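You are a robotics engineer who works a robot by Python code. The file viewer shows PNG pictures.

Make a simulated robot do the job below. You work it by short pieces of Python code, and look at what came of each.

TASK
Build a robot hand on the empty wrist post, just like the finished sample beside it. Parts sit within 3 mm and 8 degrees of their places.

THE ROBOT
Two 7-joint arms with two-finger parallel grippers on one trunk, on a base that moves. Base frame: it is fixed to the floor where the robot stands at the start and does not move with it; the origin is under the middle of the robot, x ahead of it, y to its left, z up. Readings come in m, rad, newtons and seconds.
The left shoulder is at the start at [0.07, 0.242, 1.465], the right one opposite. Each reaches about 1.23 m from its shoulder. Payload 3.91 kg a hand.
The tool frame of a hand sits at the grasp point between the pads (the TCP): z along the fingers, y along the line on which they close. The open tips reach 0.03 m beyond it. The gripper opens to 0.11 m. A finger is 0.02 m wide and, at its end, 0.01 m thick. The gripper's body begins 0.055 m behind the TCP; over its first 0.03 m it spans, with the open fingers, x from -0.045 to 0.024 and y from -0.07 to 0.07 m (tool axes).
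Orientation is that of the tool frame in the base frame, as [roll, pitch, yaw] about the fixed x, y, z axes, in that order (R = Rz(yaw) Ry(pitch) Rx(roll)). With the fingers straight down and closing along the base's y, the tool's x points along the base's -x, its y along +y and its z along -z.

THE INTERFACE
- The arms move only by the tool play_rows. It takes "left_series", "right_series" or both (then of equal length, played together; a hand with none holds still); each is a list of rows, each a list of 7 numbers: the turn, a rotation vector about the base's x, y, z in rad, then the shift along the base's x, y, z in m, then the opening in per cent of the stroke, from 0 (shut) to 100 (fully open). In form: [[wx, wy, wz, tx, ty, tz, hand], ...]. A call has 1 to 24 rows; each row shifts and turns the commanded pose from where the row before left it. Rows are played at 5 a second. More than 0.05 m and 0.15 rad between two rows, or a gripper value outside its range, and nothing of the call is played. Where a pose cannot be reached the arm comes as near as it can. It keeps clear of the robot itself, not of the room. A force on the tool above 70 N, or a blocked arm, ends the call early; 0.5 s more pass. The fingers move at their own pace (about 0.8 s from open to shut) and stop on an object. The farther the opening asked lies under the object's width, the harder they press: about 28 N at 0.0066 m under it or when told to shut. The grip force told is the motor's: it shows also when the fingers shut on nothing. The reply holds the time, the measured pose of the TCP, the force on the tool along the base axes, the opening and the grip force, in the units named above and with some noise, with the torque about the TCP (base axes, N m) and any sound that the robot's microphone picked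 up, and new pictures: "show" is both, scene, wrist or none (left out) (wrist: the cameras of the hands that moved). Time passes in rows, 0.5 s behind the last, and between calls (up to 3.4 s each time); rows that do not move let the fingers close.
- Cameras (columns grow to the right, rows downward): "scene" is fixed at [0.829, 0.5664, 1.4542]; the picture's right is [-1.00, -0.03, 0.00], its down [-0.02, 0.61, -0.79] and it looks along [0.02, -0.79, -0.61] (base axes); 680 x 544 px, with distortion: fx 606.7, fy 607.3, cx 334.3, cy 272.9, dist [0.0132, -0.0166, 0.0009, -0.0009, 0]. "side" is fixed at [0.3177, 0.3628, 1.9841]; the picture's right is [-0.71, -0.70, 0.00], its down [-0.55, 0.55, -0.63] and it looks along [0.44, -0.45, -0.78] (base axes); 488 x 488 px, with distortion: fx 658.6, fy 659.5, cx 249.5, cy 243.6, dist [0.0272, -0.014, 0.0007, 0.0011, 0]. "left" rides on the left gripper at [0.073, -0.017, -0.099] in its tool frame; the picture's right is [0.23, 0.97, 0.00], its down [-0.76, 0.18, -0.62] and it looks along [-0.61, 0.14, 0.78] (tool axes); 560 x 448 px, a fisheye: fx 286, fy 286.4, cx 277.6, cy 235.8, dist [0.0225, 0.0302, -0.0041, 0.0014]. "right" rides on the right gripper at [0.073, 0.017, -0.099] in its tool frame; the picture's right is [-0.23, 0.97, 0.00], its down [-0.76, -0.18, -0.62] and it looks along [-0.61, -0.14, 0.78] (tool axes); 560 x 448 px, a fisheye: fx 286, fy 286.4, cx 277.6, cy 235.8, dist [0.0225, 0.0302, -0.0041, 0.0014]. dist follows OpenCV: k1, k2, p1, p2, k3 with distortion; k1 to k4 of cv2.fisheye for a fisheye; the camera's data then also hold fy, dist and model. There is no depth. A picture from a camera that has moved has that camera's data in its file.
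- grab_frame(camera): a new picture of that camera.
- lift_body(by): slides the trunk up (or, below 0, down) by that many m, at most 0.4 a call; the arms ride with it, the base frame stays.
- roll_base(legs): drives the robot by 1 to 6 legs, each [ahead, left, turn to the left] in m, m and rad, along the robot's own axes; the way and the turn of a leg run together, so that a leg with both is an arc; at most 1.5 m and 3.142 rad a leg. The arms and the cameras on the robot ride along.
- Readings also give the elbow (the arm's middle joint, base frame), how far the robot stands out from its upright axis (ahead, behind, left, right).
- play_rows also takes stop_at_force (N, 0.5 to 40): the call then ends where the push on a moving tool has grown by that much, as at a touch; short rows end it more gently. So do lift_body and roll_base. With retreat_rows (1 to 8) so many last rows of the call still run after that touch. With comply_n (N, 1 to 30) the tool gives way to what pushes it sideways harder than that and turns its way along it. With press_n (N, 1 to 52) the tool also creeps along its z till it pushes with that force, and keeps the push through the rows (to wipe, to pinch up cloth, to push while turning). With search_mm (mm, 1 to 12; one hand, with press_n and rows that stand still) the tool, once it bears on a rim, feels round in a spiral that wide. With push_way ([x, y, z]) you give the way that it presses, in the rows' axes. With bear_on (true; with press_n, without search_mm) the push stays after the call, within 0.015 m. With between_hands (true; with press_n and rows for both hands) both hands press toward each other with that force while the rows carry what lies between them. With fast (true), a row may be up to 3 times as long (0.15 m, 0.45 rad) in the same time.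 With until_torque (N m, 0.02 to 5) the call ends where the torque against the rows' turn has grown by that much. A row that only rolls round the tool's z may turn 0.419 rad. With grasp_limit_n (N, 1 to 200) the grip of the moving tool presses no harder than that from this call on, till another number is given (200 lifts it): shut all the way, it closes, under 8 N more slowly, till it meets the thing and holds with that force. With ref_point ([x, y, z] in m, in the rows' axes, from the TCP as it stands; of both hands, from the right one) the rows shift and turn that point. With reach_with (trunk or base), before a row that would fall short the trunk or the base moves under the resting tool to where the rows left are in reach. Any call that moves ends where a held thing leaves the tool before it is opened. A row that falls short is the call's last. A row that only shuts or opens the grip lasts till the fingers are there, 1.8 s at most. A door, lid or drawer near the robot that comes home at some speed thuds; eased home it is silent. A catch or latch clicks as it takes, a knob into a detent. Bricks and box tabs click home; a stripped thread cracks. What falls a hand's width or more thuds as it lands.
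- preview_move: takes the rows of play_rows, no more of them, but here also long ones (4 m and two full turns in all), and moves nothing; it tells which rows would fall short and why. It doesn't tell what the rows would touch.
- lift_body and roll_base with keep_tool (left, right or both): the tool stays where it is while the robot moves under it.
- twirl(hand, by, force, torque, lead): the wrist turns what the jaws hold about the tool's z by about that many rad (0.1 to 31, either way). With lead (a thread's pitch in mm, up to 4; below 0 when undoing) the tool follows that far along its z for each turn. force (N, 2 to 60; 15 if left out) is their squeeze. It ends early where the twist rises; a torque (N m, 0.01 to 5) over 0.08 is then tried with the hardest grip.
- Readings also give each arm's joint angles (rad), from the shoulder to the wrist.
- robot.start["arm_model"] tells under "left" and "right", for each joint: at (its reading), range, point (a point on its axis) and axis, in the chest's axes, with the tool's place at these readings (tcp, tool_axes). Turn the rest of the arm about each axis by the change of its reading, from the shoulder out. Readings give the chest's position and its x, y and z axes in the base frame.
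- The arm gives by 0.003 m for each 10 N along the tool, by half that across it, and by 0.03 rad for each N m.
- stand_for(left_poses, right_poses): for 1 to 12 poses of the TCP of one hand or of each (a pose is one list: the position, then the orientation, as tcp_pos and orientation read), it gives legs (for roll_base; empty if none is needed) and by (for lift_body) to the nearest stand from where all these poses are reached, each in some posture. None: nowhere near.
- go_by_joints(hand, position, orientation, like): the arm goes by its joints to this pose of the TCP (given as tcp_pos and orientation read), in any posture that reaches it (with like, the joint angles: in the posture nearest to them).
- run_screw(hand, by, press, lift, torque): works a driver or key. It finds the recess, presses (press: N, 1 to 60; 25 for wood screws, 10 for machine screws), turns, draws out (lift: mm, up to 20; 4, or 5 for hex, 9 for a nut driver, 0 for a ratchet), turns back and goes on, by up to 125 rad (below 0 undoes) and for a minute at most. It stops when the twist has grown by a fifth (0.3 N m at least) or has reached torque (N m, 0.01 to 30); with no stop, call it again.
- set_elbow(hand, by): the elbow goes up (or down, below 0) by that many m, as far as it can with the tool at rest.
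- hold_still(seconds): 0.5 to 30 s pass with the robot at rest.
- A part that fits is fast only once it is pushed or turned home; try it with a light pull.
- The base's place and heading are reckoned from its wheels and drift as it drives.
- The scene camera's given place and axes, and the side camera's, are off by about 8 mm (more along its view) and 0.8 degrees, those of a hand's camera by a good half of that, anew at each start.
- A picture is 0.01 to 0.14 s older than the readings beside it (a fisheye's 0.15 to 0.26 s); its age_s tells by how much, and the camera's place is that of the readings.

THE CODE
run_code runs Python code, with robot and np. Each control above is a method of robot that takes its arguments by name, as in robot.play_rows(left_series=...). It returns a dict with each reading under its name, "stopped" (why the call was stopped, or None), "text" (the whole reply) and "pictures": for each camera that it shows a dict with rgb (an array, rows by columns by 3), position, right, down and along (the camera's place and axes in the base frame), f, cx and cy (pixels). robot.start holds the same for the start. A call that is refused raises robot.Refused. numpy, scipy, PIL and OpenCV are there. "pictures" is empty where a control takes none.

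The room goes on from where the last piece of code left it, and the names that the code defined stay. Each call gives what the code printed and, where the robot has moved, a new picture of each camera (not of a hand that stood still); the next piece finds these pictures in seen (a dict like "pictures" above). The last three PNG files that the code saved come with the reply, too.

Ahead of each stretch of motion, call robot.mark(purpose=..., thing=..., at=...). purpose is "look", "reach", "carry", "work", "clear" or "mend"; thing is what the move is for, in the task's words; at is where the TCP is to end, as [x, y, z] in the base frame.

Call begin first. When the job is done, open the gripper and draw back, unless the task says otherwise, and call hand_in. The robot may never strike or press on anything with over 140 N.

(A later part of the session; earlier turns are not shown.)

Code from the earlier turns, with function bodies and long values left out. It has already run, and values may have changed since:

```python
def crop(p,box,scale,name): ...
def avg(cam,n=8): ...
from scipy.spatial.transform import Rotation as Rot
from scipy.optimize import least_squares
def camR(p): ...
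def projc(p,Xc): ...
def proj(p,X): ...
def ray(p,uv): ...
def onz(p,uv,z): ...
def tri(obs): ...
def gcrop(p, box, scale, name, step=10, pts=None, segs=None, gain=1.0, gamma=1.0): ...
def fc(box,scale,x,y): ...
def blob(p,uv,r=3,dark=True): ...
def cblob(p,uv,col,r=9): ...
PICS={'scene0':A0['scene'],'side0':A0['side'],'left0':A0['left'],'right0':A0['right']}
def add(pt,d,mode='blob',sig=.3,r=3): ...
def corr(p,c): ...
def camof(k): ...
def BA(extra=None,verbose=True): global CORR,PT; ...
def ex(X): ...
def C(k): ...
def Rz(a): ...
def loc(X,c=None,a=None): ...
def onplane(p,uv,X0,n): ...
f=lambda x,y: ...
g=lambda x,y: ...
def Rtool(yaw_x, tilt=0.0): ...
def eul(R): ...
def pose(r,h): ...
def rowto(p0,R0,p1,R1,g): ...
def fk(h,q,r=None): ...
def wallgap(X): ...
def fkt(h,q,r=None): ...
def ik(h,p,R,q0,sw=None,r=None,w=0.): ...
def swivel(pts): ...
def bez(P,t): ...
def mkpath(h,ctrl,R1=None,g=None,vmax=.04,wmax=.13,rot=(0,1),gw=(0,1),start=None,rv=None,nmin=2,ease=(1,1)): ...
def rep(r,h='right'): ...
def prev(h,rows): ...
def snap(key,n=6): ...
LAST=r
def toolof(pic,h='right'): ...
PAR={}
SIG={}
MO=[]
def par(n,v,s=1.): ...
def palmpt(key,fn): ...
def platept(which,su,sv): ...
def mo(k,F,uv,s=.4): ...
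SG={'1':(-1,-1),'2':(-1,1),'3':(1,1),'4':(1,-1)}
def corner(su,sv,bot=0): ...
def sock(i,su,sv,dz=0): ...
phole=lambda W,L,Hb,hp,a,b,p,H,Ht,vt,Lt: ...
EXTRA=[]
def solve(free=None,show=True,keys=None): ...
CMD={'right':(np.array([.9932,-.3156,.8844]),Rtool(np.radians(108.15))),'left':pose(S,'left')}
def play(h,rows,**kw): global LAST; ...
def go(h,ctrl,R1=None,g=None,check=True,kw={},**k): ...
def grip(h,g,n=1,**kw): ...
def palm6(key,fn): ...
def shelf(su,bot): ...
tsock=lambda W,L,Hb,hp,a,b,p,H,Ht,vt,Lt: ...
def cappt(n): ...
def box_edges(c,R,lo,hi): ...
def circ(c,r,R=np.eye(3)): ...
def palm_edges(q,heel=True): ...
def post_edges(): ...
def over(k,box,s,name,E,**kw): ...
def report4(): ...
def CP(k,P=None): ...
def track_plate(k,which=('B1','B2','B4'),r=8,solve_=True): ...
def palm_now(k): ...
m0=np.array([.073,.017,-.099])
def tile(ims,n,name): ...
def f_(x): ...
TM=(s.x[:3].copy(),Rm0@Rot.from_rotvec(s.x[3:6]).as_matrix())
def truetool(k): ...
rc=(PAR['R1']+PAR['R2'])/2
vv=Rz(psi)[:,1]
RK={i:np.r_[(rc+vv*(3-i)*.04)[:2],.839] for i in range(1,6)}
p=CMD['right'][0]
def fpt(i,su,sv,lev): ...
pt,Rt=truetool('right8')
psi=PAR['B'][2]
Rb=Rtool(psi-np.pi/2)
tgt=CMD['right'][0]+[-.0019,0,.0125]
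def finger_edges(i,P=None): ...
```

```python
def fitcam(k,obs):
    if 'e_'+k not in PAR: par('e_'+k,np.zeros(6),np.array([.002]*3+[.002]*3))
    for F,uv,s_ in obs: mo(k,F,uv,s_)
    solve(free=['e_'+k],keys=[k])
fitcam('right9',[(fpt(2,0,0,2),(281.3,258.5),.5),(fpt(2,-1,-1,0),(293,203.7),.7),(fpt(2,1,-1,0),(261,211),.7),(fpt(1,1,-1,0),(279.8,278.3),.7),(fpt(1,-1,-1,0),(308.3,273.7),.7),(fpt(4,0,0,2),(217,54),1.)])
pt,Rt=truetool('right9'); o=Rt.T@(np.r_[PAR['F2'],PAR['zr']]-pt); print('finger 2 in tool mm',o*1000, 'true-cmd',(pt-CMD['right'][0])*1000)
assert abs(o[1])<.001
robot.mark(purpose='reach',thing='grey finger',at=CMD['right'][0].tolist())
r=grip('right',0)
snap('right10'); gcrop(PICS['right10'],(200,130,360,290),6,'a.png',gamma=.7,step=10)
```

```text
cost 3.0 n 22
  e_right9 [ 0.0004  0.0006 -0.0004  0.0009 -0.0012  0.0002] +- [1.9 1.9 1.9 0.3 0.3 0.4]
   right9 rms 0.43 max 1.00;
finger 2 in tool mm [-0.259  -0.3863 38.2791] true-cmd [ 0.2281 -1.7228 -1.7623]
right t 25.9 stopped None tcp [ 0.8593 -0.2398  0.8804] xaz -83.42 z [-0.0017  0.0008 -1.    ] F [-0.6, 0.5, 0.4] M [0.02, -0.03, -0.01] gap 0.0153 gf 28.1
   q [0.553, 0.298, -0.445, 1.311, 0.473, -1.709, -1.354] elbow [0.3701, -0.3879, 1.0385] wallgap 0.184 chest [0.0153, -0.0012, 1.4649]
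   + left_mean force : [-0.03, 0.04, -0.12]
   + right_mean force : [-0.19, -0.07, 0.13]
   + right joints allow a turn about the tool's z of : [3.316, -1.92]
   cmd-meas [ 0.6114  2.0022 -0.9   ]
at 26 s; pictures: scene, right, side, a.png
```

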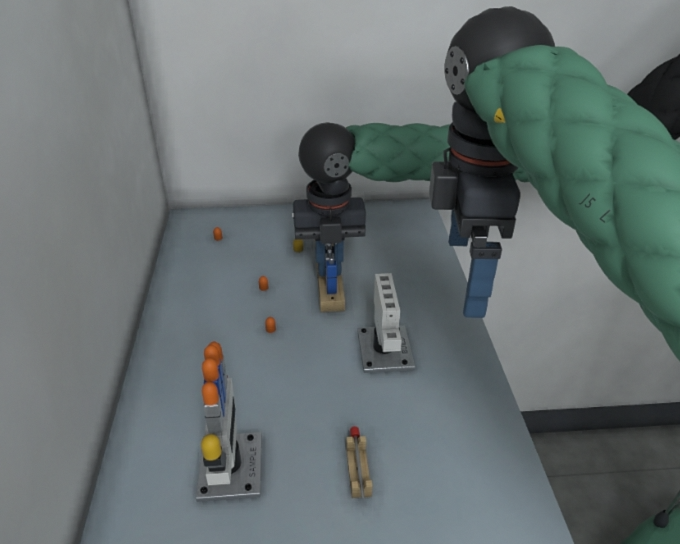

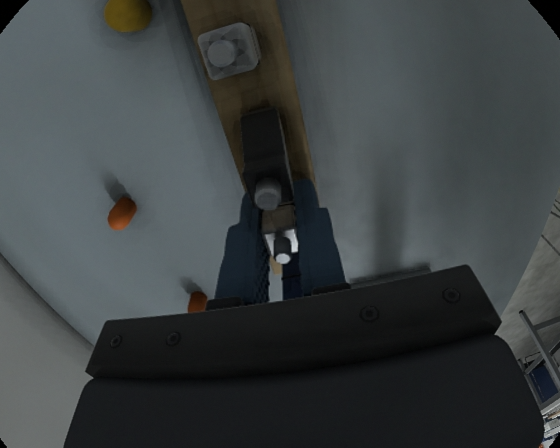

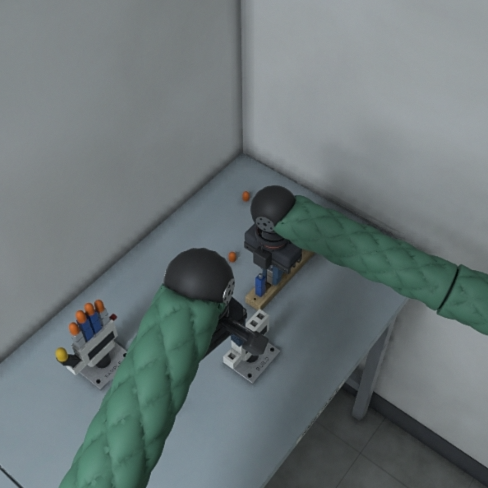

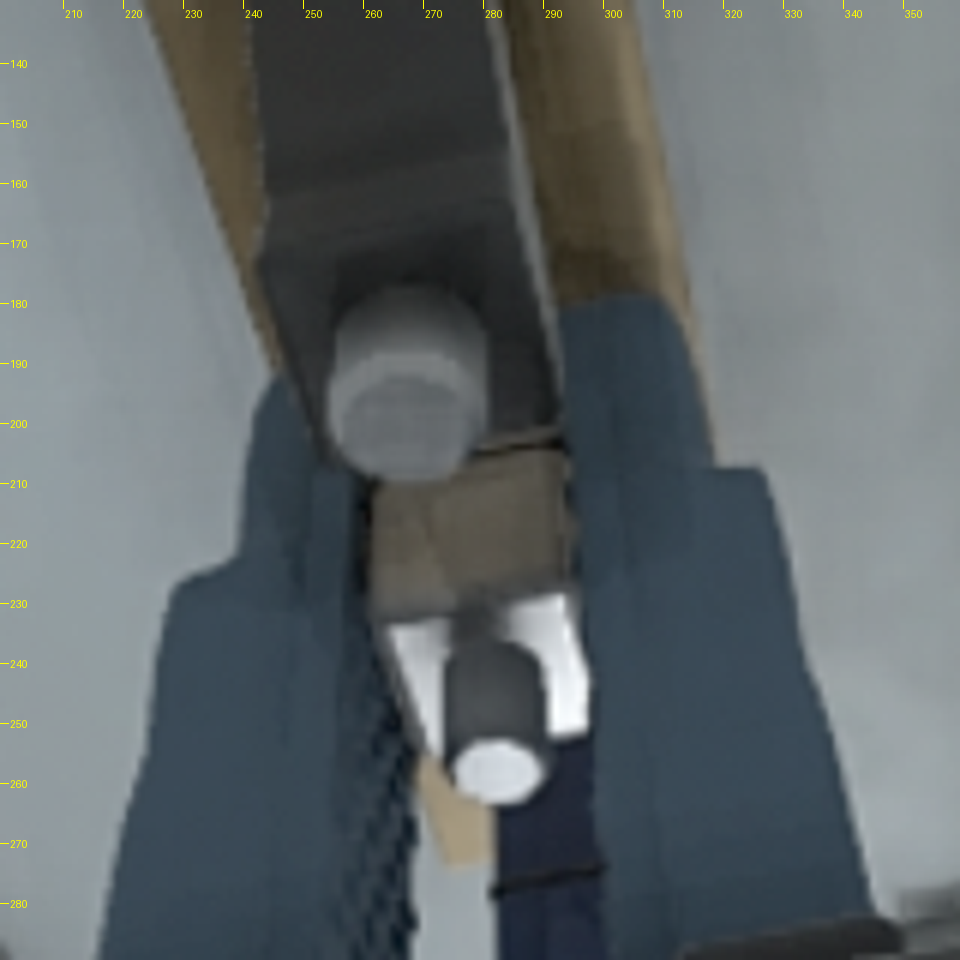

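```python
uu,vv=Rz(psi)[:,0],Rz(psi)[:,1]
ZP=PAR['zt'][0]+.0405+PAR['pd'][7]
SK={i:np.r_[(np.r_[PAR['B'][:2],0]+vv*(i-2.5)*PAR['pd'][6])[:2],ZP] for i in range(1,5)}; print(SK)
p=CMD['right'][0]; tgt=SK[4]+[0,0,.0383+.018+.008]
robot.mark(purpose='carry',thing='grey finger',at=tgt.tolist())
rows=[[0,0,0,0,0,.008,0],[0,0,0,0,0,.018,0]]
rows+=mkpath('right',[p+[0,0,.11],p+[0,0,.15],tgt+[.02,-.04,.045],tgt+[0,0,.025],tgt],Rb,0,start=(p+[0,0,.026],CMD['right'][1]),vmax=.035,ease=(0,1))
print(p+np.cumsum(np.array(rows)[:,3:6],0))
assert prev('right',rows)
r=play('right',rows)
snap('right11');snap('scene11');snap('left11')
gcrop(PICS['right11'],(205,70,355,280),5,'a.png',gamma=.7,step=10)
gcrop(PICS['scene11'],(360,250,420,360),9,'b.png',gamma=.8,step=10)
gcrop(PICS['left11'],(90,100,200,200),9,'c.png',gamma=.8,step=10)
```

```text
{1: array([ 0.776 , -0.1175,  0.9299]), 2: array([ 0.7738, -0.0973,  0.9299]), 3: array([ 0.7716, -0.0771,  0.9299]), 4: array([ 0.7694, -0.0569,  0.9299])}
[[ 0.8599 -0.2378  0.8875]
 [ 0.8599 -0.2378  0.9055]
 [ 0.8596 -0.2371  0.9373]
 [ 0.8566 -0.2312  0.9684]
 [ 0.8484 -0.2148  0.9941]
 [ 0.8362 -0.1904  1.0102]
 [ 0.8225 -0.163   1.019 ]
 [ 0.8083 -0.1348  1.0228]
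 [ 0.7941 -0.1063  1.0224]
 [ 0.7801 -0.0783  1.0165]
 [ 0.771  -0.0602  1.0045]
 [ 0.7694 -0.0569  0.9942]]
12 rows: every row is in reach
right t 28.7 stopped None tcp [ 0.7696 -0.0575  0.9945] xaz -83.42 z [-0.0017  0.0008 -1.    ] F [0.3, -0.4, -0.9] M [0.03, 0.02, 0.0] gap 0.0153 gf 28.0
   q [0.684, 0.36, -0.838, 1.644, 0.742, -1.841, -0.841] elbow [0.4141, -0.4071, 1.0866] wallgap 0.160 chest [0.0155, -0.0007, 1.4653]
   + right joints allow a turn about the tool's z of : [4.189, -2.443]
   cmd-meas [-0.2122  0.6152 -0.2775]
at 29 s; pictures: scene, right, side, a.png, b.png, c.png
```

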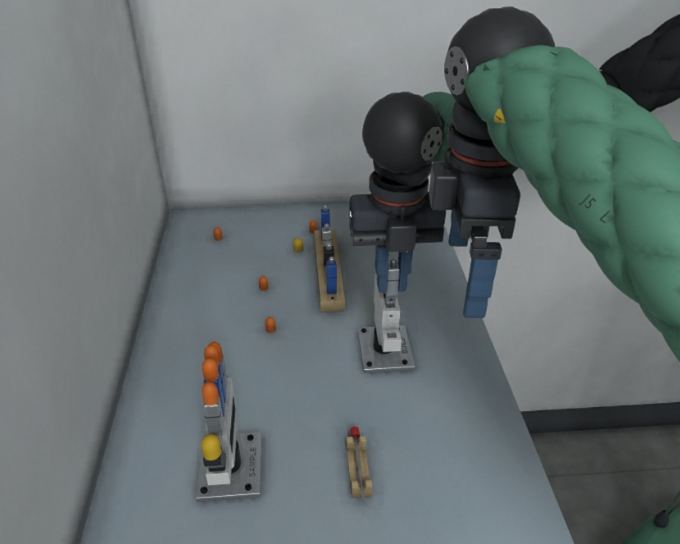

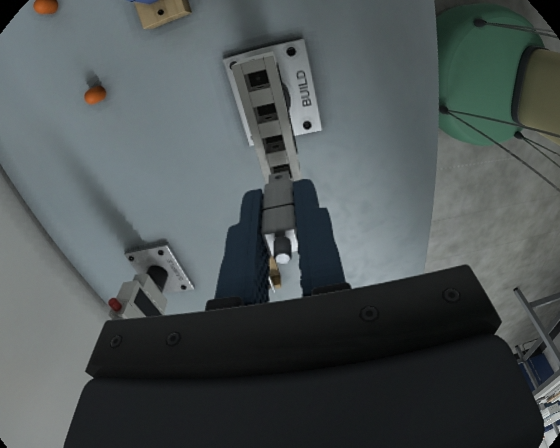

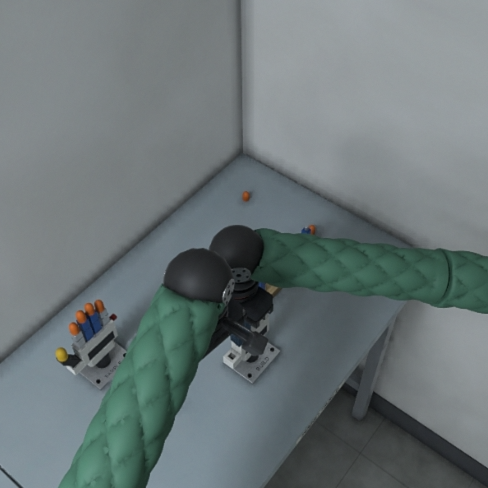

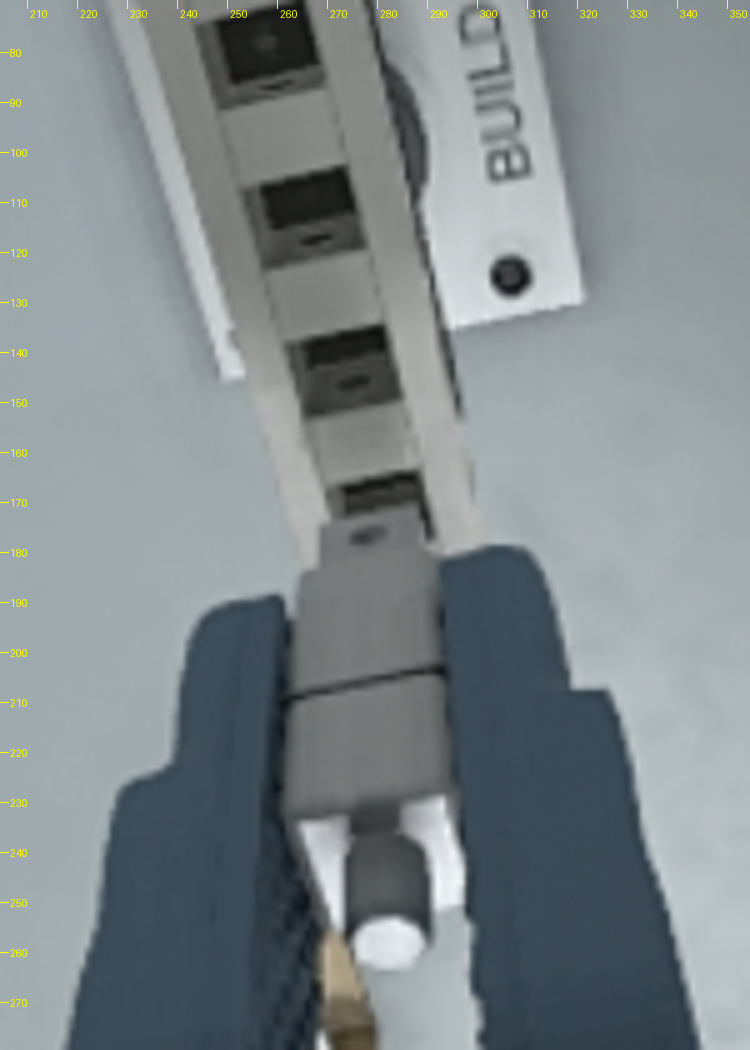

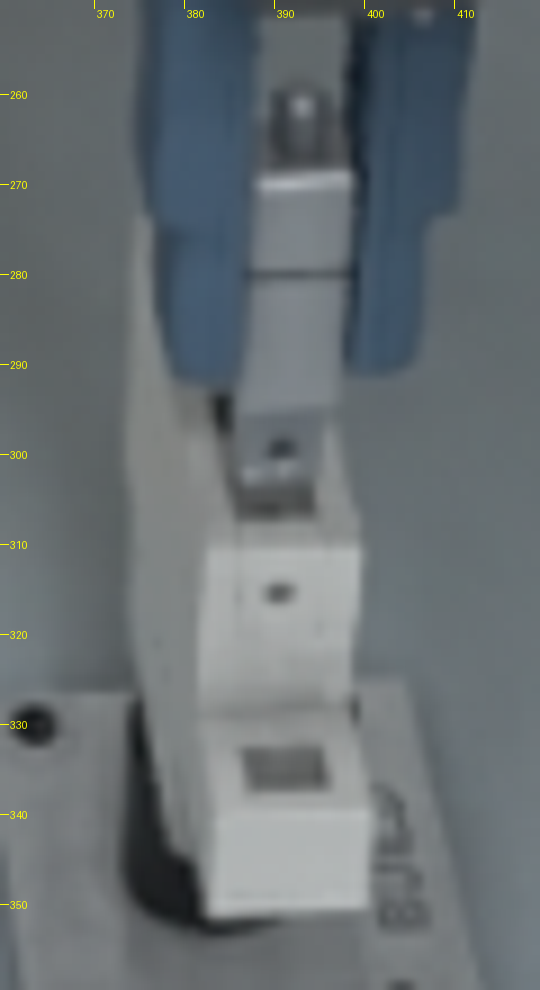

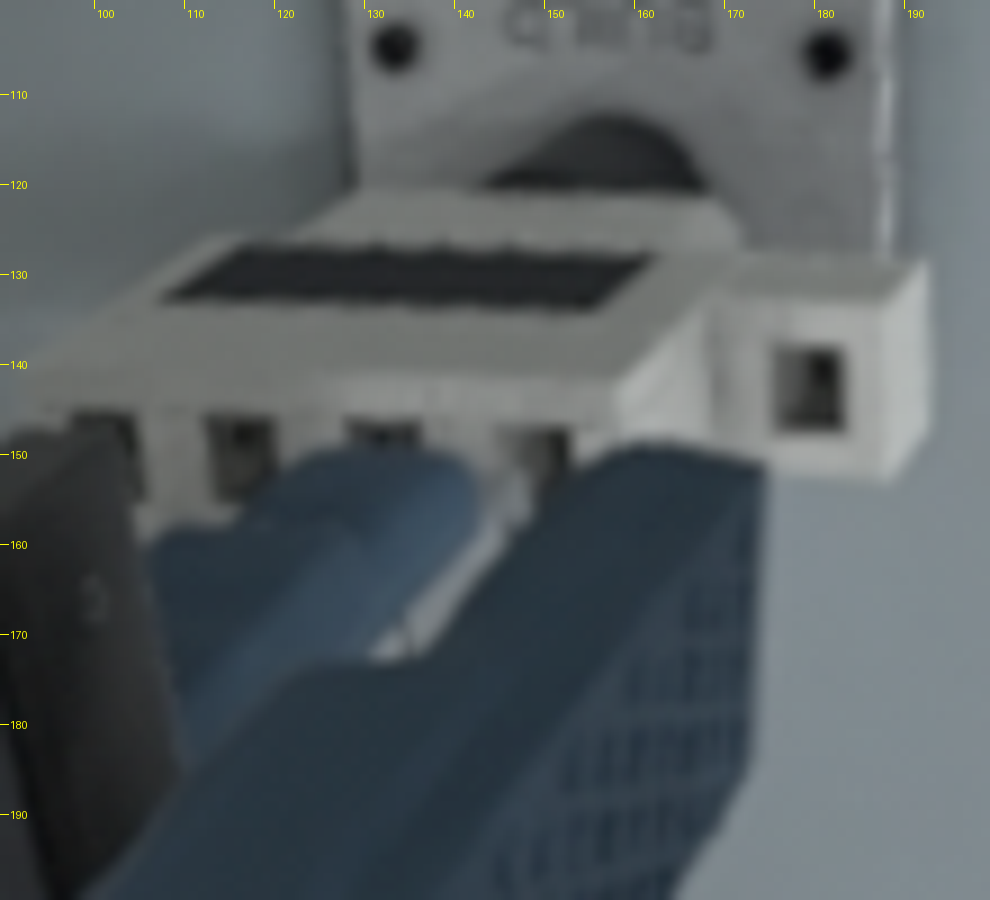

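```python
print(LAST['stands out'])
gcrop(PICS['right11'],(222,50,312,160),10,'a.png',gamma=.7,step=5)
gcrop(PICS['right11'],(245,155,315,270),10,'b.png',gamma=.7,step=5)
```

```text
[0.833, 0.27, 0.603, 0.502]
at 29 s; pictures: a.png, b.png
```

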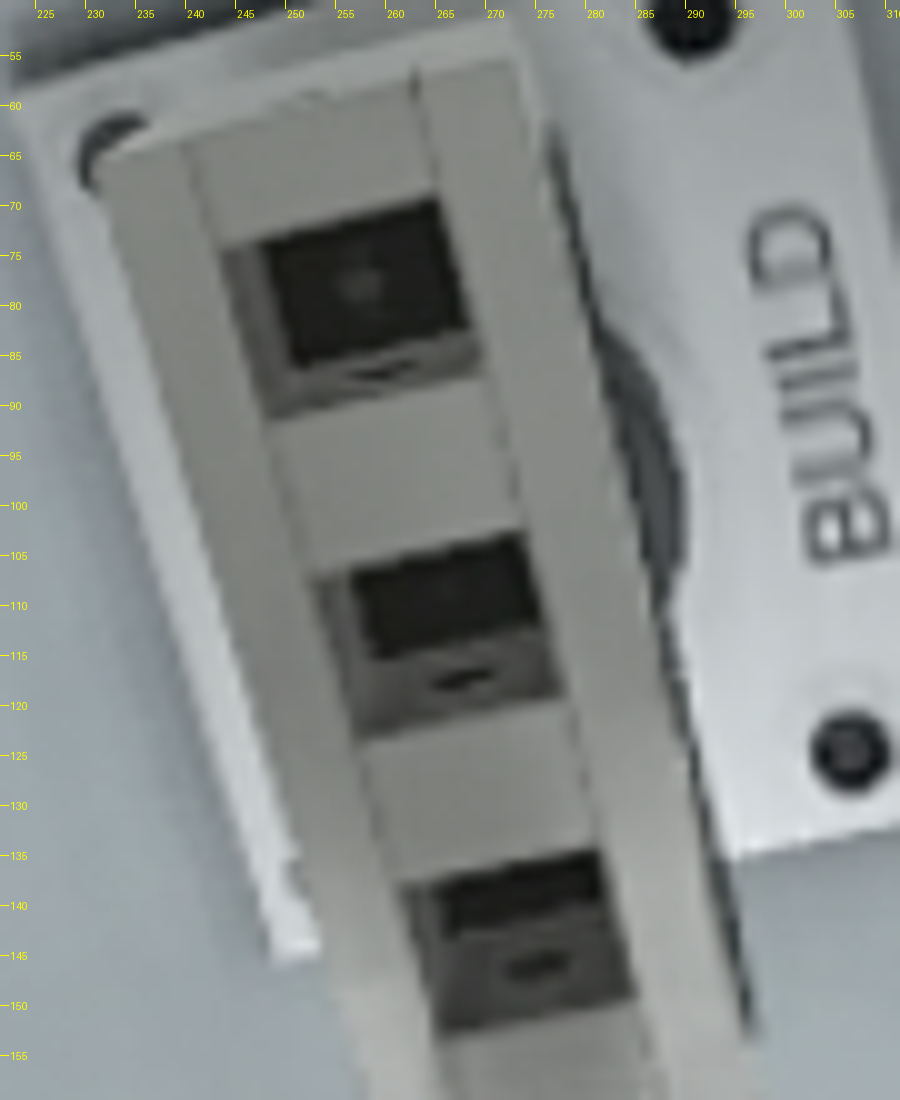

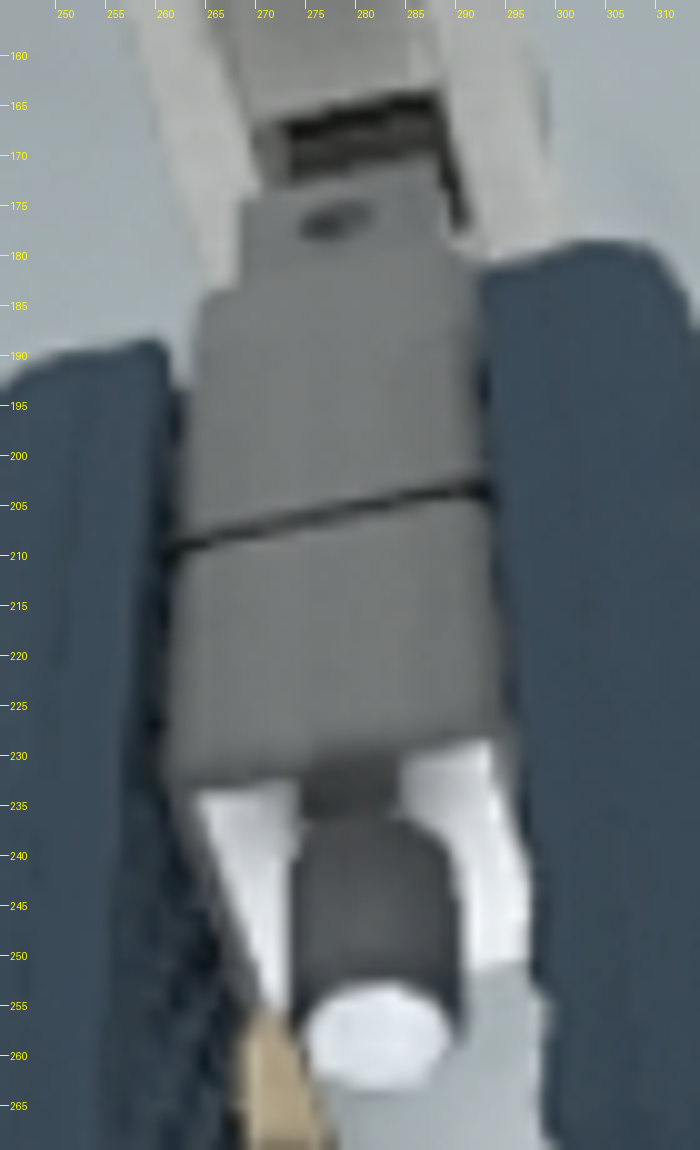

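```python
par('palmB',[*PAR['B'][:2],ZP,0,0,psi],[1,1,1,.01,.01,1]); par('e_right11',np.zeros(6),np.array([.002]*3+[.002]*3)); par('e_left11',np.zeros(6),np.array([.002]*3+[.002]*3))
PB=lambda fn:palm6('palmB',fn)
L_=[(corner(1,-1),(230.5,66)),(corner(-1,-1),(273,55.3)),(sock(4,-1,1),(291.5,177.7))]
for i,cs in enumerate([[(243.3,74.3),(265,68.6),(248.3,91.7),(269.8,87)],[(252.7,107.2),(274,102.5),(257.3,123.6),(278,119)],[(261.5,138),(281.6,134.2),(265.2,153.4),(285,149.3)],[(269.6,167),(288.3,163.2)]]):
    for (su,sv),uv in zip([(1,-1),(-1,-1),(1,1),(-1,1)],cs): L_.append((sock(i+1,su,sv),uv))
for i,uv in enumerate([(259.5,86.7),(267.7,117.3),(275.2,146)]): L_.append((sock(i+1,0,1,1),uv))
for fn,uv in L_: mo('right11',PB(fn),uv)
for n,uv in dict(B1=(290.5,51.5),B2=(306.7,124.7)).items(): mo('right11',platept('B',*SG[n[1]]),blob(PICS['right11'],uv,7),.3)
for n,uv in dict(S1=(161,250),S4=(132,256),S2=(189,287)).items(): mo('right11',platept('Sm',*SG[n[1]]),blob(PICS['right11'],uv,4),.5)
mo('right11',lambda P:P['R1'],blob(PICS['right11'],(160,12),5),.4)
mo('right11',cappt('C4'),cblob(PICS['right11'],(95,95),None,18),1.)
phole2=lambda W,L,Hb,hp,*a:(0,L,-hp)
for fn,uv in [(shelf(1,0),(383.3,340)),(shelf(-1,0),(400.9,339.2)),(shelf(1,1),(382.4,351.6)),(shelf(-1,1),(400.2,350.4)),(corner(1,1),(382.3,310.3)),(corner(-1,1),(399.7,309.8)),(phole2,blob(PICS['scene11'],(390.6,315.4),2)),(tsock,(391.2,334.9))]: mo('scene11',PB(fn),uv,.4)
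for fn,uv in [(corner(-1,1),(158,141.8)),(shelf(-1,0),(187.5,133)),(shelf(-1,1),(192.7,128.3)),(shelf(1,0),(188.5,153.3)),(tsock,(179.3,142.8)),(sock(2,0,0),(116.5,150.5))]: mo('left11',PB(fn),uv,.6)
for n,uv in dict(B1=(133,104.7),B2=(181.3,105.7)).items(): mo('left11',platept('B',*SG[n[1]]),blob(PICS['left11'],uv,3),.3)
for n,uv in dict(S1=(254.5,240),S2=(295.5,244)).items(): mo('left11',platept('Sm',*SG[n[1]]),blob(PICS['left11'],uv,3),.3)
par('td',[.006,.005,.015],[.0005,.0005,.003])
def held(key,k,fn):
    # part held in the gripper: q = shoulder x,y,z in true tool frame, then turn about part u,v,z
    A=np.array([[0,-1,0],[-1,0,0],[0,0,-1.]])
    def F(P):
        q=P[key]; c=CP(k,P); Rt=camR(c)@TM[1].T; pt=c['position']-Rt@TM[0]
        return pt+Rt@(q[:3]+A@Rot.from_rotvec(q[3:6]).as_matrix()@np.array(fn(P)))
    return F
par('h2',[0,0,.0383,0,0,0],[.003,.0003,.001,.01,.005,.005])
def ff(su,sv,lev,z='gz'): return lambda P:(su*P['fd'][0],sv*P['fd'][1],P[z][lev] if lev>=0 else 0)
def th(sv): return lambda P:(0,sv*P['td'][1],-P['pd'][3])
def tc(su,sv): return lambda P:(su*P['td'][0],sv*P['td'][1],-P['td'][2])
for fn,uv,s_ in [(th(-1),(278,176.5),.4),(tc(1,-1),(268.4,174.4),.5),(tc(-1,-1),(287.7,170.3),.5),(ff(1,-1,0),(260.5,209.7),.7),(ff(-1,-1,0),(293.5,203),.7),(ff(0,0,2),(282.2,258),.4),(ff(1,-1,-1),(264.3,183.7),.8)]: mo('right11',held('h2','right11',fn),uv,s_)
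for fn,uv,s_ in [(th(1),(391,299.3),.3),(ff(0,1,0),(392.8,280),.5),(ff(0,1,1),(393.4,269.5),.5)]: mo('scene11',held('h2','right11',fn),uv,s_)
solve(show=['cam_right','pd','palmB','B','h2','td','fd','gz','zr','zt','e_right11'])
def palmframe():
    q=PAR['palmB']; return q[:3],Rz(q[5])@Rot.from_rotvec([q[3],q[4],0]).as_matrix()
def heldrep(key,k,v0,z0=0.,L=.017):
    c,R=palmframe(); o=lambda x:held(key,k,lambda P:x)(PAR)
    b=R.T@(o((0,0,-L))-c)-[0,v0,z0]; Rh=np.array([o(e)-o((0,0,0)) for e in np.eye(3)]).T
    w=Rot.from_matrix(R.T@Rh).as_rotvec(); print('tenon end from socket mm',b*1000,'rot deg',np.degrees(w)); return b,w
b,w=heldrep('h2','right11',1.5*PAR['pd'][6]); print('true-cmd',(truetool('right11')[0]-CMD['right'][0])*1000)
```

```text
cost 134.8 n 805
  cam_right [-0.0036 -0.0023  0.009  -0.0008 -0.0039 -0.0052] +- [3.2 2.4 2.2 0.6 1.4 1.8]
  zt [0.8168] +- [2.6]
  B [ 0.7729 -0.0874  0.1095] +- [0.7 0.8 2.8]
  pd [0.0119 0.042  0.0528 0.009  0.0063 0.0053 0.0201 0.0728 0.032  0.056  0.066 ] +- [0.1 0.2 0.4 0.2 0.  0.  0.1 1.5 0.5 0.6 0.4]
  fd [0.0077 0.0078] +- [0.1 0.1]
  gz [0.0256 0.0429 0.0529] +- [0.4 0.6 0.4]
  zr [0.8393] +- [2.1]
  palmB [ 0.773  -0.088   0.931   0.0022  0.0005  0.1029] +- [0.7 0.8 2.1 7.1 5.8 3.4]
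  e_right11 [-0.0003  0.0002  0.001   0.0005  0.0023 -0.0034] +- [1.7 1.6 1.4 0.8 0.9 0.8]
  td [0.006  0.0058 0.0145] +- [0.2 0.4 0.7]
  h2 [-0.0019 -0.0001  0.0405 -0.0118  0.0013  0.0002] +- [0.6 0.3 0.8 7.8 3.  4.9]
   left0 rms 0.26 max 0.86;   left11 rms 0.33 max 0.86;   left4 rms 0.46 max 1.28;   right0 rms 0.20 max 0.60;   right1 rms 0.45 max 1.11;   right11 rms 0.33 max 1.78;   right2 rms 0.42 max 1.30;   right3 rms 0.27 max 0.50;   right4 rms 0.35 max 1.37;   right5 rms 0.35 max 0.84;   right7 rms 0.29 max 0.88;   right8 rms 0.77 max 1.92;   right9 rms 0.35 max 0.95;   scene0 rms 0.19 max 0.60;   scene1 rms 0.34 max 1.00;   scene11 rms 0.25 max 0.60;   scene4 rms 0.24 max 0.53;   side0 rms 0.17 max 0.51;   side1 rms 0.35 max 1.06;
tenon end from socket mm [0.4656 0.3611 7.618 ] rot deg [-0.7007  0.2465  0.5136]
true-cmd [ 1.3188 -2.5844  1.9634]
at 29 s; pictures: none, as the robot has not moved
```

```python
def insert(b,w,depth,F=10,thing='',extra=.003,wgain=(.5,.5,1),arm=.057,first=.4):
    c,R=palmframe(); dw=-R@(w*np.array(wgain)); d=-R@np.array([b[0],b[1],0])-np.cross(dw,[0,0,-arm])
    tot=b[2]+depth+extra; z1=max(b[2]*first,0); n=int(np.ceil((tot-z1)/.0045))
    rows=[[*dw,d[0],d[1],-z1,0]]+[[0,0,0,0,0,-(tot-z1)/n,0]]*n
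    z0=pose(LAST,'right')[0][2]
    robot.mark(purpose='carry',thing=thing,at=(CMD['right'][0]+d+[0,0,-(b[2]+depth)]).tolist())
    r=play('right',rows,stop_at_force=F); print('went down mm %.1f of %.1f'%((z0-pose(r,'right')[0][2])*1000,(b[2]+depth)*1000)); return r
r=insert(b,w,.017,thing='grey finger')
snap('right12');snap('scene12')
gcrop(PICS['right12'],(205,70,355,280),5,'a.png',gamma=.7,step=10)
gcrop(PICS['scene12'],(360,250,420,360),9,'b.png',gamma=.8,step=10)
```

```text
right t 31.0 stopped stopped in row 7 (right hand): the force on the tool changed by as much as was asked; the commanded pose now lies on the row's line, as far along as the tool got tcp [ 0.7676 -0.0578  0.9727] xaz -84.22 z [-0.0024  0.0078 -1.    ] F [-0.3, 0.1, 1.5] M [0.02, 0.0, 0.0] gap 0.0153 gf 27.5
   q [0.665, 0.36, -0.843, 1.625, 0.728, -1.803, -0.841] elbow [0.4104, -0.4069, 1.0766] wallgap 0.161 chest [0.0141, 0.0011, 1.466]
   + right joints allow a turn about the tool's z of : [3.142, -2.443]
   + stopped in row 7 (right hand) : the force on the tool changed by as much as was asked; the commanded pose now lies on the row's line, as far along as the tool got
   cmd-meas [0. 0. 0.]
went down mm 21.8 of 24.6
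at 31 s; pictures: scene, right, side, a.png, b.png
```

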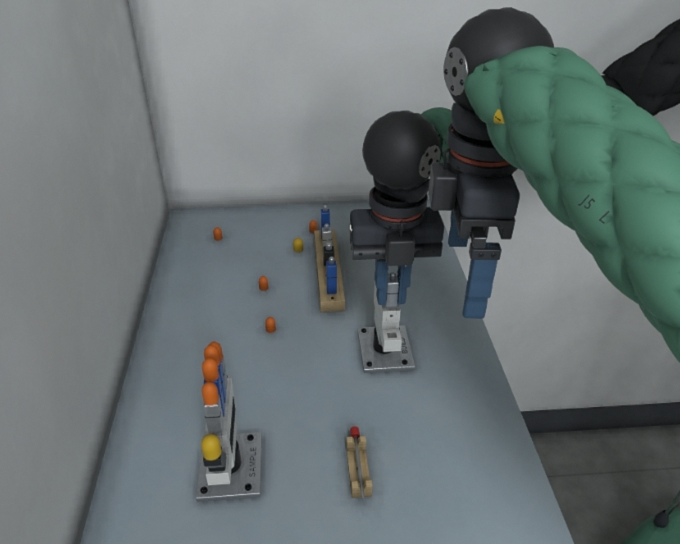

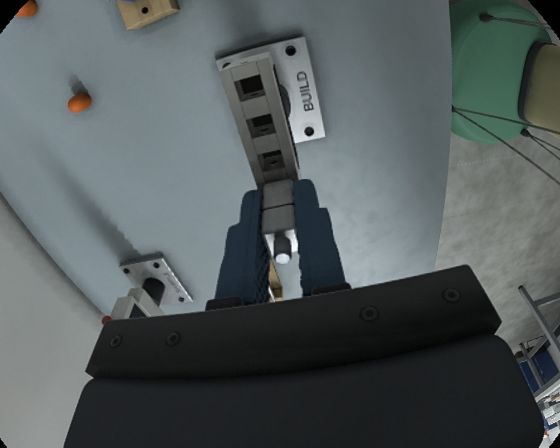

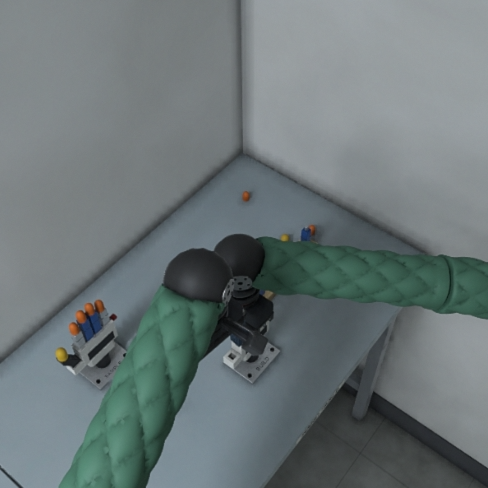

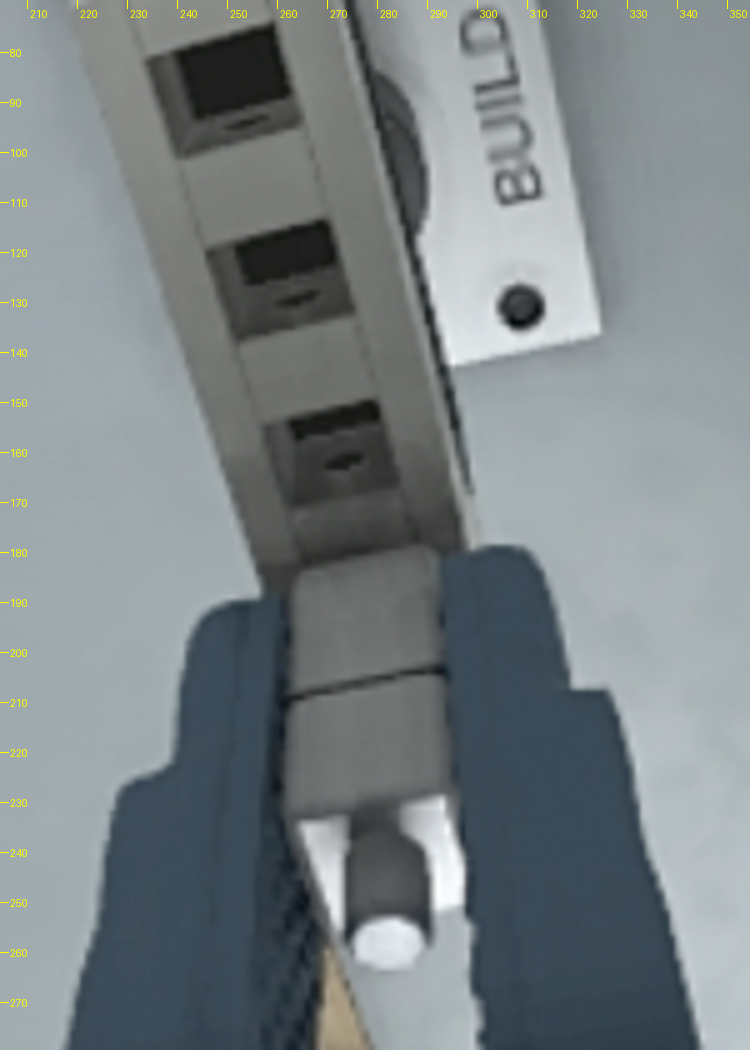

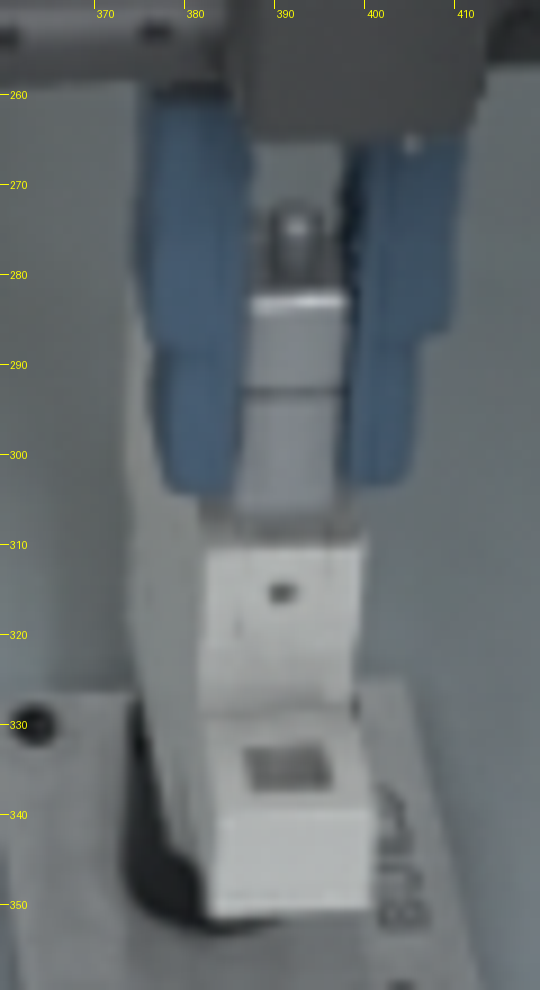

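```python
from scipy.ndimage import map_coordinates, gaussian_filter
def snap_edges(pic,c,edges,rng=3.,n=6,ch=None):
    g=gaussian_filter(pic['rgb'].astype(float).mean(2) if ch is None else ch,.6); out=[]
    for A,B,inside,pol in edges:   # pol=+1: brighter outside
        for t in np.linspace(.18,.82,n):
            X=A+(B-A)*t; u=proj(c,X)[0]; d=proj(c,X+(B-A)*.01)[0]-u; d/=np.linalg.norm(d); nn=np.array([-d[1],d[0]])
            if (proj(c,inside)[0]-u)@nn>0: nn=-nn
            s=np.arange(-rng-.5,rng+.51,.125); pr=np.mean([map_coordinates(g,(u[None]+s[:,None]*nn+k*d).T[::-1],order=3,prefilter=False,mode='nearest') for k in(-.7,0,.7)],0)
            gr=np.gradient(pr,s); gr=gr*pol if pol else np.abs(gr); i=np.argmax(gr[4:-4])+4
            if gr[i]>3: out.append((X,u+s[i]*nn,nn,gr[i]))
    return out
def sock_edges(which,skipfar=()):
    c,R=palmframe(); W,L,Hb,hp,a,b,p=PAR['pd'][:7]; E=[]; w=lambda *x:c+R@np.array(x)
    for i in which:
        v=(i-2.5)*p; I=w(0,v,0)
        E+=[(w(a,v-b,0),w(-a,v-b,0),I,1),(w(-a,v-b,0),w(-a,v+b,0),I,1),(w(a,v-b,0),w(a,v+b,0),I,1),(w(a,v+b,0),w(-a,v+b,0),I,1)]
    return E
def edge_cam(k,edges,pts=(),rngs=(4,2,1.5),verbose=True):
    if 'e_'+k not in PAR: par('e_'+k,np.zeros(6),np.array([.003]*3+[.003]*3))
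    n='e_'+k
    for rg in rngs:
        o=snap_edges(PICS[k],CP(k),edges,rg); X=np.array([q[0] for q in o]);U=np.array([q[1] for q in o]);N=np.array([q[2] for q in o])
        def f(x):
            c=CP(k,{**PAR,n:x}); r=[((proj(c,X)-U)*N).sum(1)/.5,x/SIG[n][1]]
            r+=[(proj(c,P_)[0]-uv)/s_ for P_,uv,s_ in pts]; return np.concatenate(r)
        s=least_squares(f,PAR[n],loss='cauchy',f_scale=1.5,x_scale=.001); PAR[n]=s.x
    if verbose: print(k,'e',s.x*1000,'n',len(o),'med res px %.2f'%(np.median(np.abs(s.fun[:len(o)]))*.5))
def init_from(k,k0): par('e_'+k,np.zeros(6),np.array([.003]*3+[.003]*3)); PAR['e_'+k]=PAR['e_'+k0].copy()
print(PAR['e_right11']*1000); init_from('right11e','right11') if 0 else None
PICS['right11e']=PICS['right11']; init_from('right11e','right11'); edge_cam('right11e',sock_edges([1,2,3])); heldrep('h2','right11e',1.5*PAR['pd'][6],L=0)
init_from('right12','right11'); edge_cam('right12',sock_edges([1,2,3])); heldrep('h2','right12',1.5*PAR['pd'][6],L=0)
over('right12',(215,60,325,200),7,'a.png',[np.array(e[:2]) for e in sock_edges([1,2,3])],gamma=.7)
gcrop(PICS['right12'],(250,160,310,215),14,'b.png',gamma=.6,step=5)
```

```text
[-0.2635  0.2247  1.0261  0.5339  2.3266 -3.3867]
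right11e e [-1.1874 -0.5978  1.8987  0.6403  2.2706 -3.8112] n 72 med res px 0.14
tenon end from socket mm [ 0.5082  0.3949 24.9902] rot deg [-0.6505  0.2297  0.4449]
right12 e [-1.146  -0.9906  4.5058 -0.9255 -0.9174 -0.3848] n 72 med res px 0.24
tenon end from socket mm [-0.3092  1.2059 -1.2606] rot deg [-0.2769  0.1122 -0.3615]
at 31 s; pictures: a.png, b.png
```

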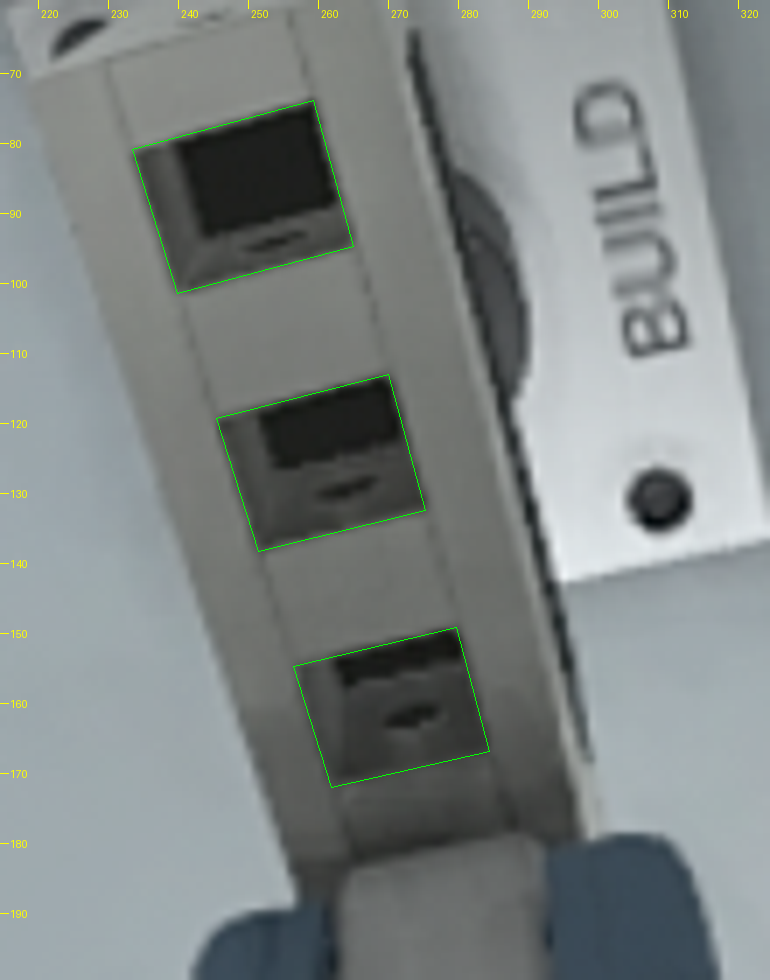

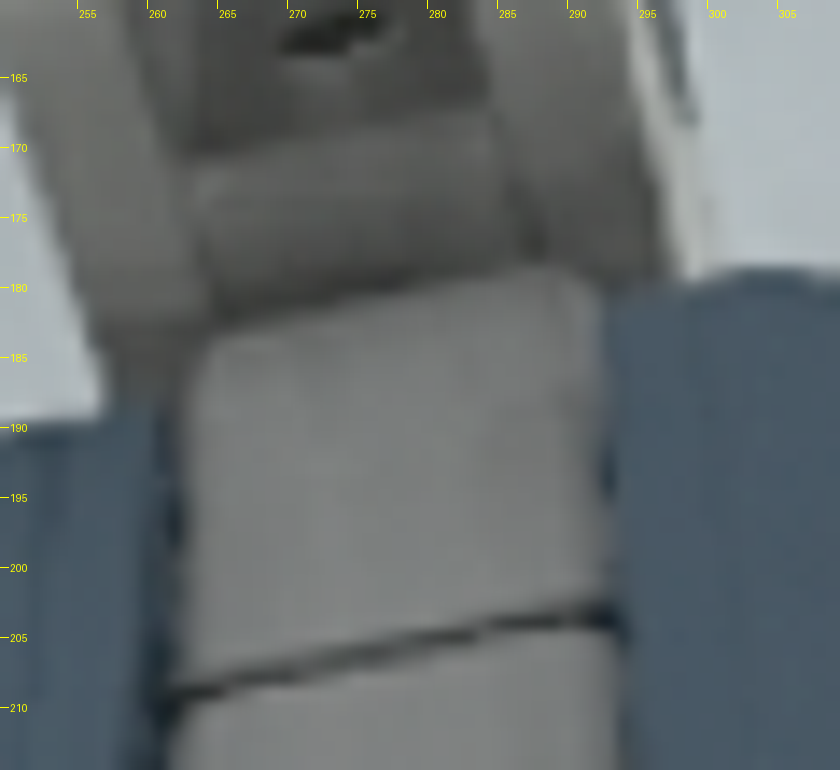

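```python
for k in PICS: print(k,PICS[k]['age_s'],end='; ')
print()
print(seen['right']['age_s'],blob(seen['right'],(308.7,131),7),blob(PICS['right12'],(308.7,131),7))
c=CP('scene11'); X=held('h2','right11',ff(0,1,0))(PAR); print(proj(c,X),proj(c,X+[0,0,-.0218]),proj(c,X+[0,0,-.026]))
for k,v0 in(('scene11',280),('scene12',293)):
    g=PICS[k]['rgb'].astype(float).mean(2)[v0-3:v0+4,389:396].mean(1); w=np.clip(g.max()-g-3,0,None); print(k,np.round(g),v0-3+(w*np.arange(7)).sum()/w.sum())
for k in('right11','right12'):
    p,R=PICS[k]['tool']; print(k,(PICS[k]['position']-p-R@m0)*1000, (truetool(k)[0]-p)*1000)
```

```text
scene0 0.113; side0 0.119; left0 0.231; right0 0.231; right1 0.243; scene1 0.126; side1 0.132; right2 0.243; right2b 0.243; right3 0.226; right4 0.224; scene4 0.107; left4 0.225; right5 0.223; right6 0.237; scene6 0.12; right7 0.22; scene7 0.136; left7 0.22; right8 0.233; right9 0.248; right10 0.248; right11 0.245; scene11 0.127; left11 0.245; right12 0.242; scene12 0.125; right11e 0.245; 
0.242 [308.8555 131.0904] [308.8527 131.0901]
[[392.6844 279.8286]] [[391.6474 292.7572]] [[391.4515 295.1997]]
scene11 [109. 110. 106.  73.  99. 111. 111.] 280.14315569487985
scene12 [111. 112. 108.  83.  96. 111. 111.] 293.28165680473376
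right11 [ 2.0584 -2.0529 -2.4539] [ 1.1066 -1.9692  1.686 ]
right12 [ 1.3317 -0.6899 -2.2398] [ 2.0817 -1.3788 -2.405 ]
at 31 s; pictures: none, as the robot has not moved
```

```python
robot.mark(purpose='work',thing='grey finger',at=CMD['right'][0].tolist())
r=play('right',[[0,0,0,0,0,-.003,0],[0,0,0,0,0,-.003,0],[0,0,0,0,0,0,0]])
snap('right13');snap('scene13')
for k,v0 in(('scene12',293),('scene13',293)):
    g=PICS[k]['rgb'].astype(float).mean(2)[v0-3:v0+4,389:396].mean(1); w=np.clip(g.max()-g-3,0,None); print(k,np.round(g),v0-3+(w*np.arange(7)).sum()/w.sum())
init_from('right13','right12'); edge_cam('right13',sock_edges([1,2,3])); heldrep('h2','right13',1.5*PAR['pd'][6],L=0)
print(blob(PICS['right12'],(282.2,258),9,dark=False),blob(PICS['right13'],(282.2,258),9,dark=False))
```

```text
right t 31.7 stopped None tcp [ 0.768  -0.0576  0.9726] xaz -84.22 z [-0.0001  0.007  -1.    ] F [-1.8, 1.0, 15.4] M [-0.07, 0.04, -0.02] gap 0.0153 gf 27.7
   q [0.667, 0.358, -0.845, 1.62, 0.726, -1.801, -0.843] elbow [0.4085, -0.4042, 1.0752] wallgap 0.164 chest [0.0126, 0.0009, 1.466]
   + right joints allow a turn about the tool's z of : [3.142, -2.443]
   cmd-meas [-0.4 -0.2 -5.9]
scene12 [111. 112. 108.  83.  96. 111. 111.] 293.28165680473376
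scene13 [111. 112. 111.  95.  80. 108. 112.] 293.69444444444446
right13 e [-1.2201 -0.8327  3.5737 -0.8968 -1.1509 -0.6051] n 72 med res px 0.25
tenon end from socket mm [-0.3069  1.0124 -1.1881] rot deg [-0.2803 -0.0592 -0.4228]
[282.4947 258.3694] [282.4396 258.3343]
at 32 s; pictures: scene, side
```

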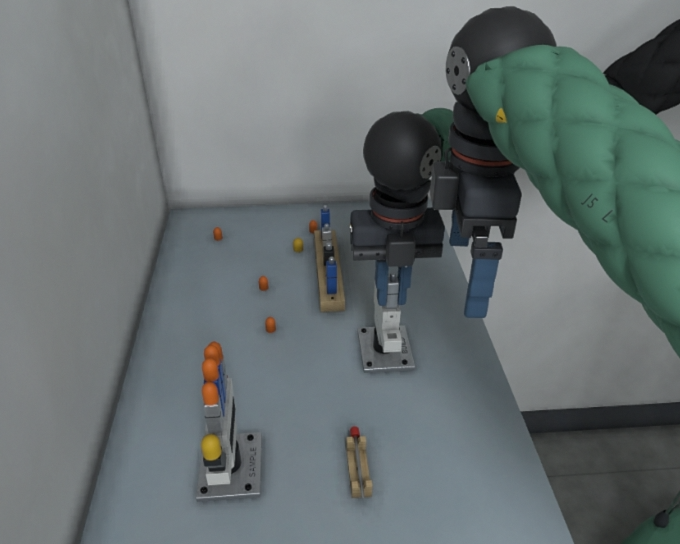

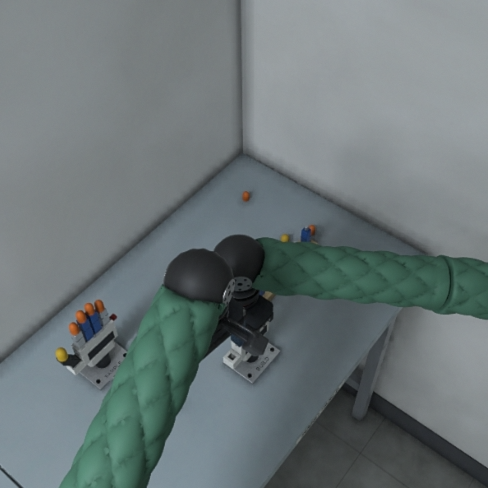

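```python
sc=CP('scene0')
for uv in [(528,434),(600,427),(660,421)]:
    X=onz(sc,uv,0); print(X,wallgap(X))
gcrop(PICS['scene0'],(500,380,680,460),5,'a.png',gamma=.7)
for q in ([0.48,0.195,-0.515,1.62,0.408,-1.93,-1.131],[0.553,0.298,-0.445,1.311,0.473,-1.709,-1.354],LAST['right_joint angles']): print(np.degrees(swivel(fk('right',q)[0])))
def base_at(dx,dy,dz=0):
    r=dict(LAST); r['chest position']=np.array([.015+dx,dy,1.465+dz]); return r
def iks(p,R,sw,r):
    q0=np.array([.7,.3,-np.radians(sw),1.4,.6,-1.7,-1.]); q,e=ik('right',np.array(p),R,q0,np.radians(sw),r); 
    return q,e,fk('right',q,r)[0][3]
for dx,dy in[(0,0),(0,.1),(0,.15),(.1,.15),(.12,.2)]:
    r=base_at(dx,dy); print('base',dx,dy)
    for z in(1.023,1.06):
        for sw in range(20,100,4):
            q,e,el=iks([.772,-.09,z],Rb,sw,r)
            if e<1e-3 and q[5]>-1.9: break
        s=f'  z{z} sw {sw} gap post {wallgap(el):.3f}'
        for nm,p in[('r1',(.856,-.2,.93)),('r5',(.874,-.358,.93)),('C3',(.9,-.413,.86)),('CY',(.924,-.349,.86)),('C1',(1.082,-.381,.86))]:
            q,e,el=iks(p,Rb,sw,r); s+=f' | {nm} {wallgap(el):.3f} e{e:.3f}'
        print(s)
```

```text
[ 0.283  -0.5841  0.    ] -0.0011578710731575785
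[ 0.0603 -0.6187 -0.    ] -0.011146328905169239
[-0.1299 -0.6487  0.    ] -0.02022474556203805
24.322253879966244
30.243487127099723
44.37936141930021
base 0 0
  z1.023 sw 44 gap post 0.142 | r1 0.132 e0.000 | r5 0.081 e0.000 | C3 0.092 e0.000 | CY 0.122 e0.000 | C1 0.238 e0.040
  z1.06 sw 52 gap post 0.106 | r1 0.103 e0.000 | r5 0.052 e0.000 | C3 0.068 e0.000 | CY 0.099 e0.000 | C1 0.238 e0.040
base 0 0.1
  z1.023 sw 48 gap post 0.176 | r1 0.178 e0.000 | r5 0.138 e0.000 | C3 0.155 e0.000 | CY 0.181 e0.000 | C1 0.291 e0.055
  z1.06 sw 52 gap post 0.154 | r1 0.163 e0.000 | r5 0.124 e0.000 | C3 0.144 e0.000 | CY 0.171 e0.000 | C1 0.291 e0.055
base 0 0.15
  z1.023 sw 48 gap post 0.205 | r1 0.211 e0.000 | r5 0.176 e0.000 | C3 0.195 e0.000 | CY 0.219 e0.000 | C1 0.318 e0.065
  z1.06 sw 52 gap post 0.182 | r1 0.197 e0.000 | r5 0.163 e0.000 | C3 0.185 e0.000 | CY 0.209 e0.000 | C1 0.318 e0.065
base 0.1 0.15
  z1.023 sw 52 gap post 0.152 | r1 0.157 e0.000 | r5 0.128 e0.000 | C3 0.142 e0.000 | CY 0.159 e0.000 | C1 0.246 e0.000
  z1.06 sw 56 gap post 0.129 | r1 0.141 e0.000 | r5 0.113 e0.000 | C3 0.128 e0.000 | CY 0.145 e0.000 | C1 0.243 e0.000
base 0.12 0.2
  z1.023 sw 52 gap post 0.182 | r1 0.190 e0.000 | r5 0.165 e0.000 | C3 0.178 e0.000 | CY 0.192 e0.000 | C1 0.268 e0.000
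  z1.06 sw 56 gap post 0.157 | r1 0.173 e0.000 | r5 0.150 e0.000 | C3 0.165 e0.000 | CY 0.179 e0.000 | C1 0.264 e0.000
at 32 s; pictures: a.png
```

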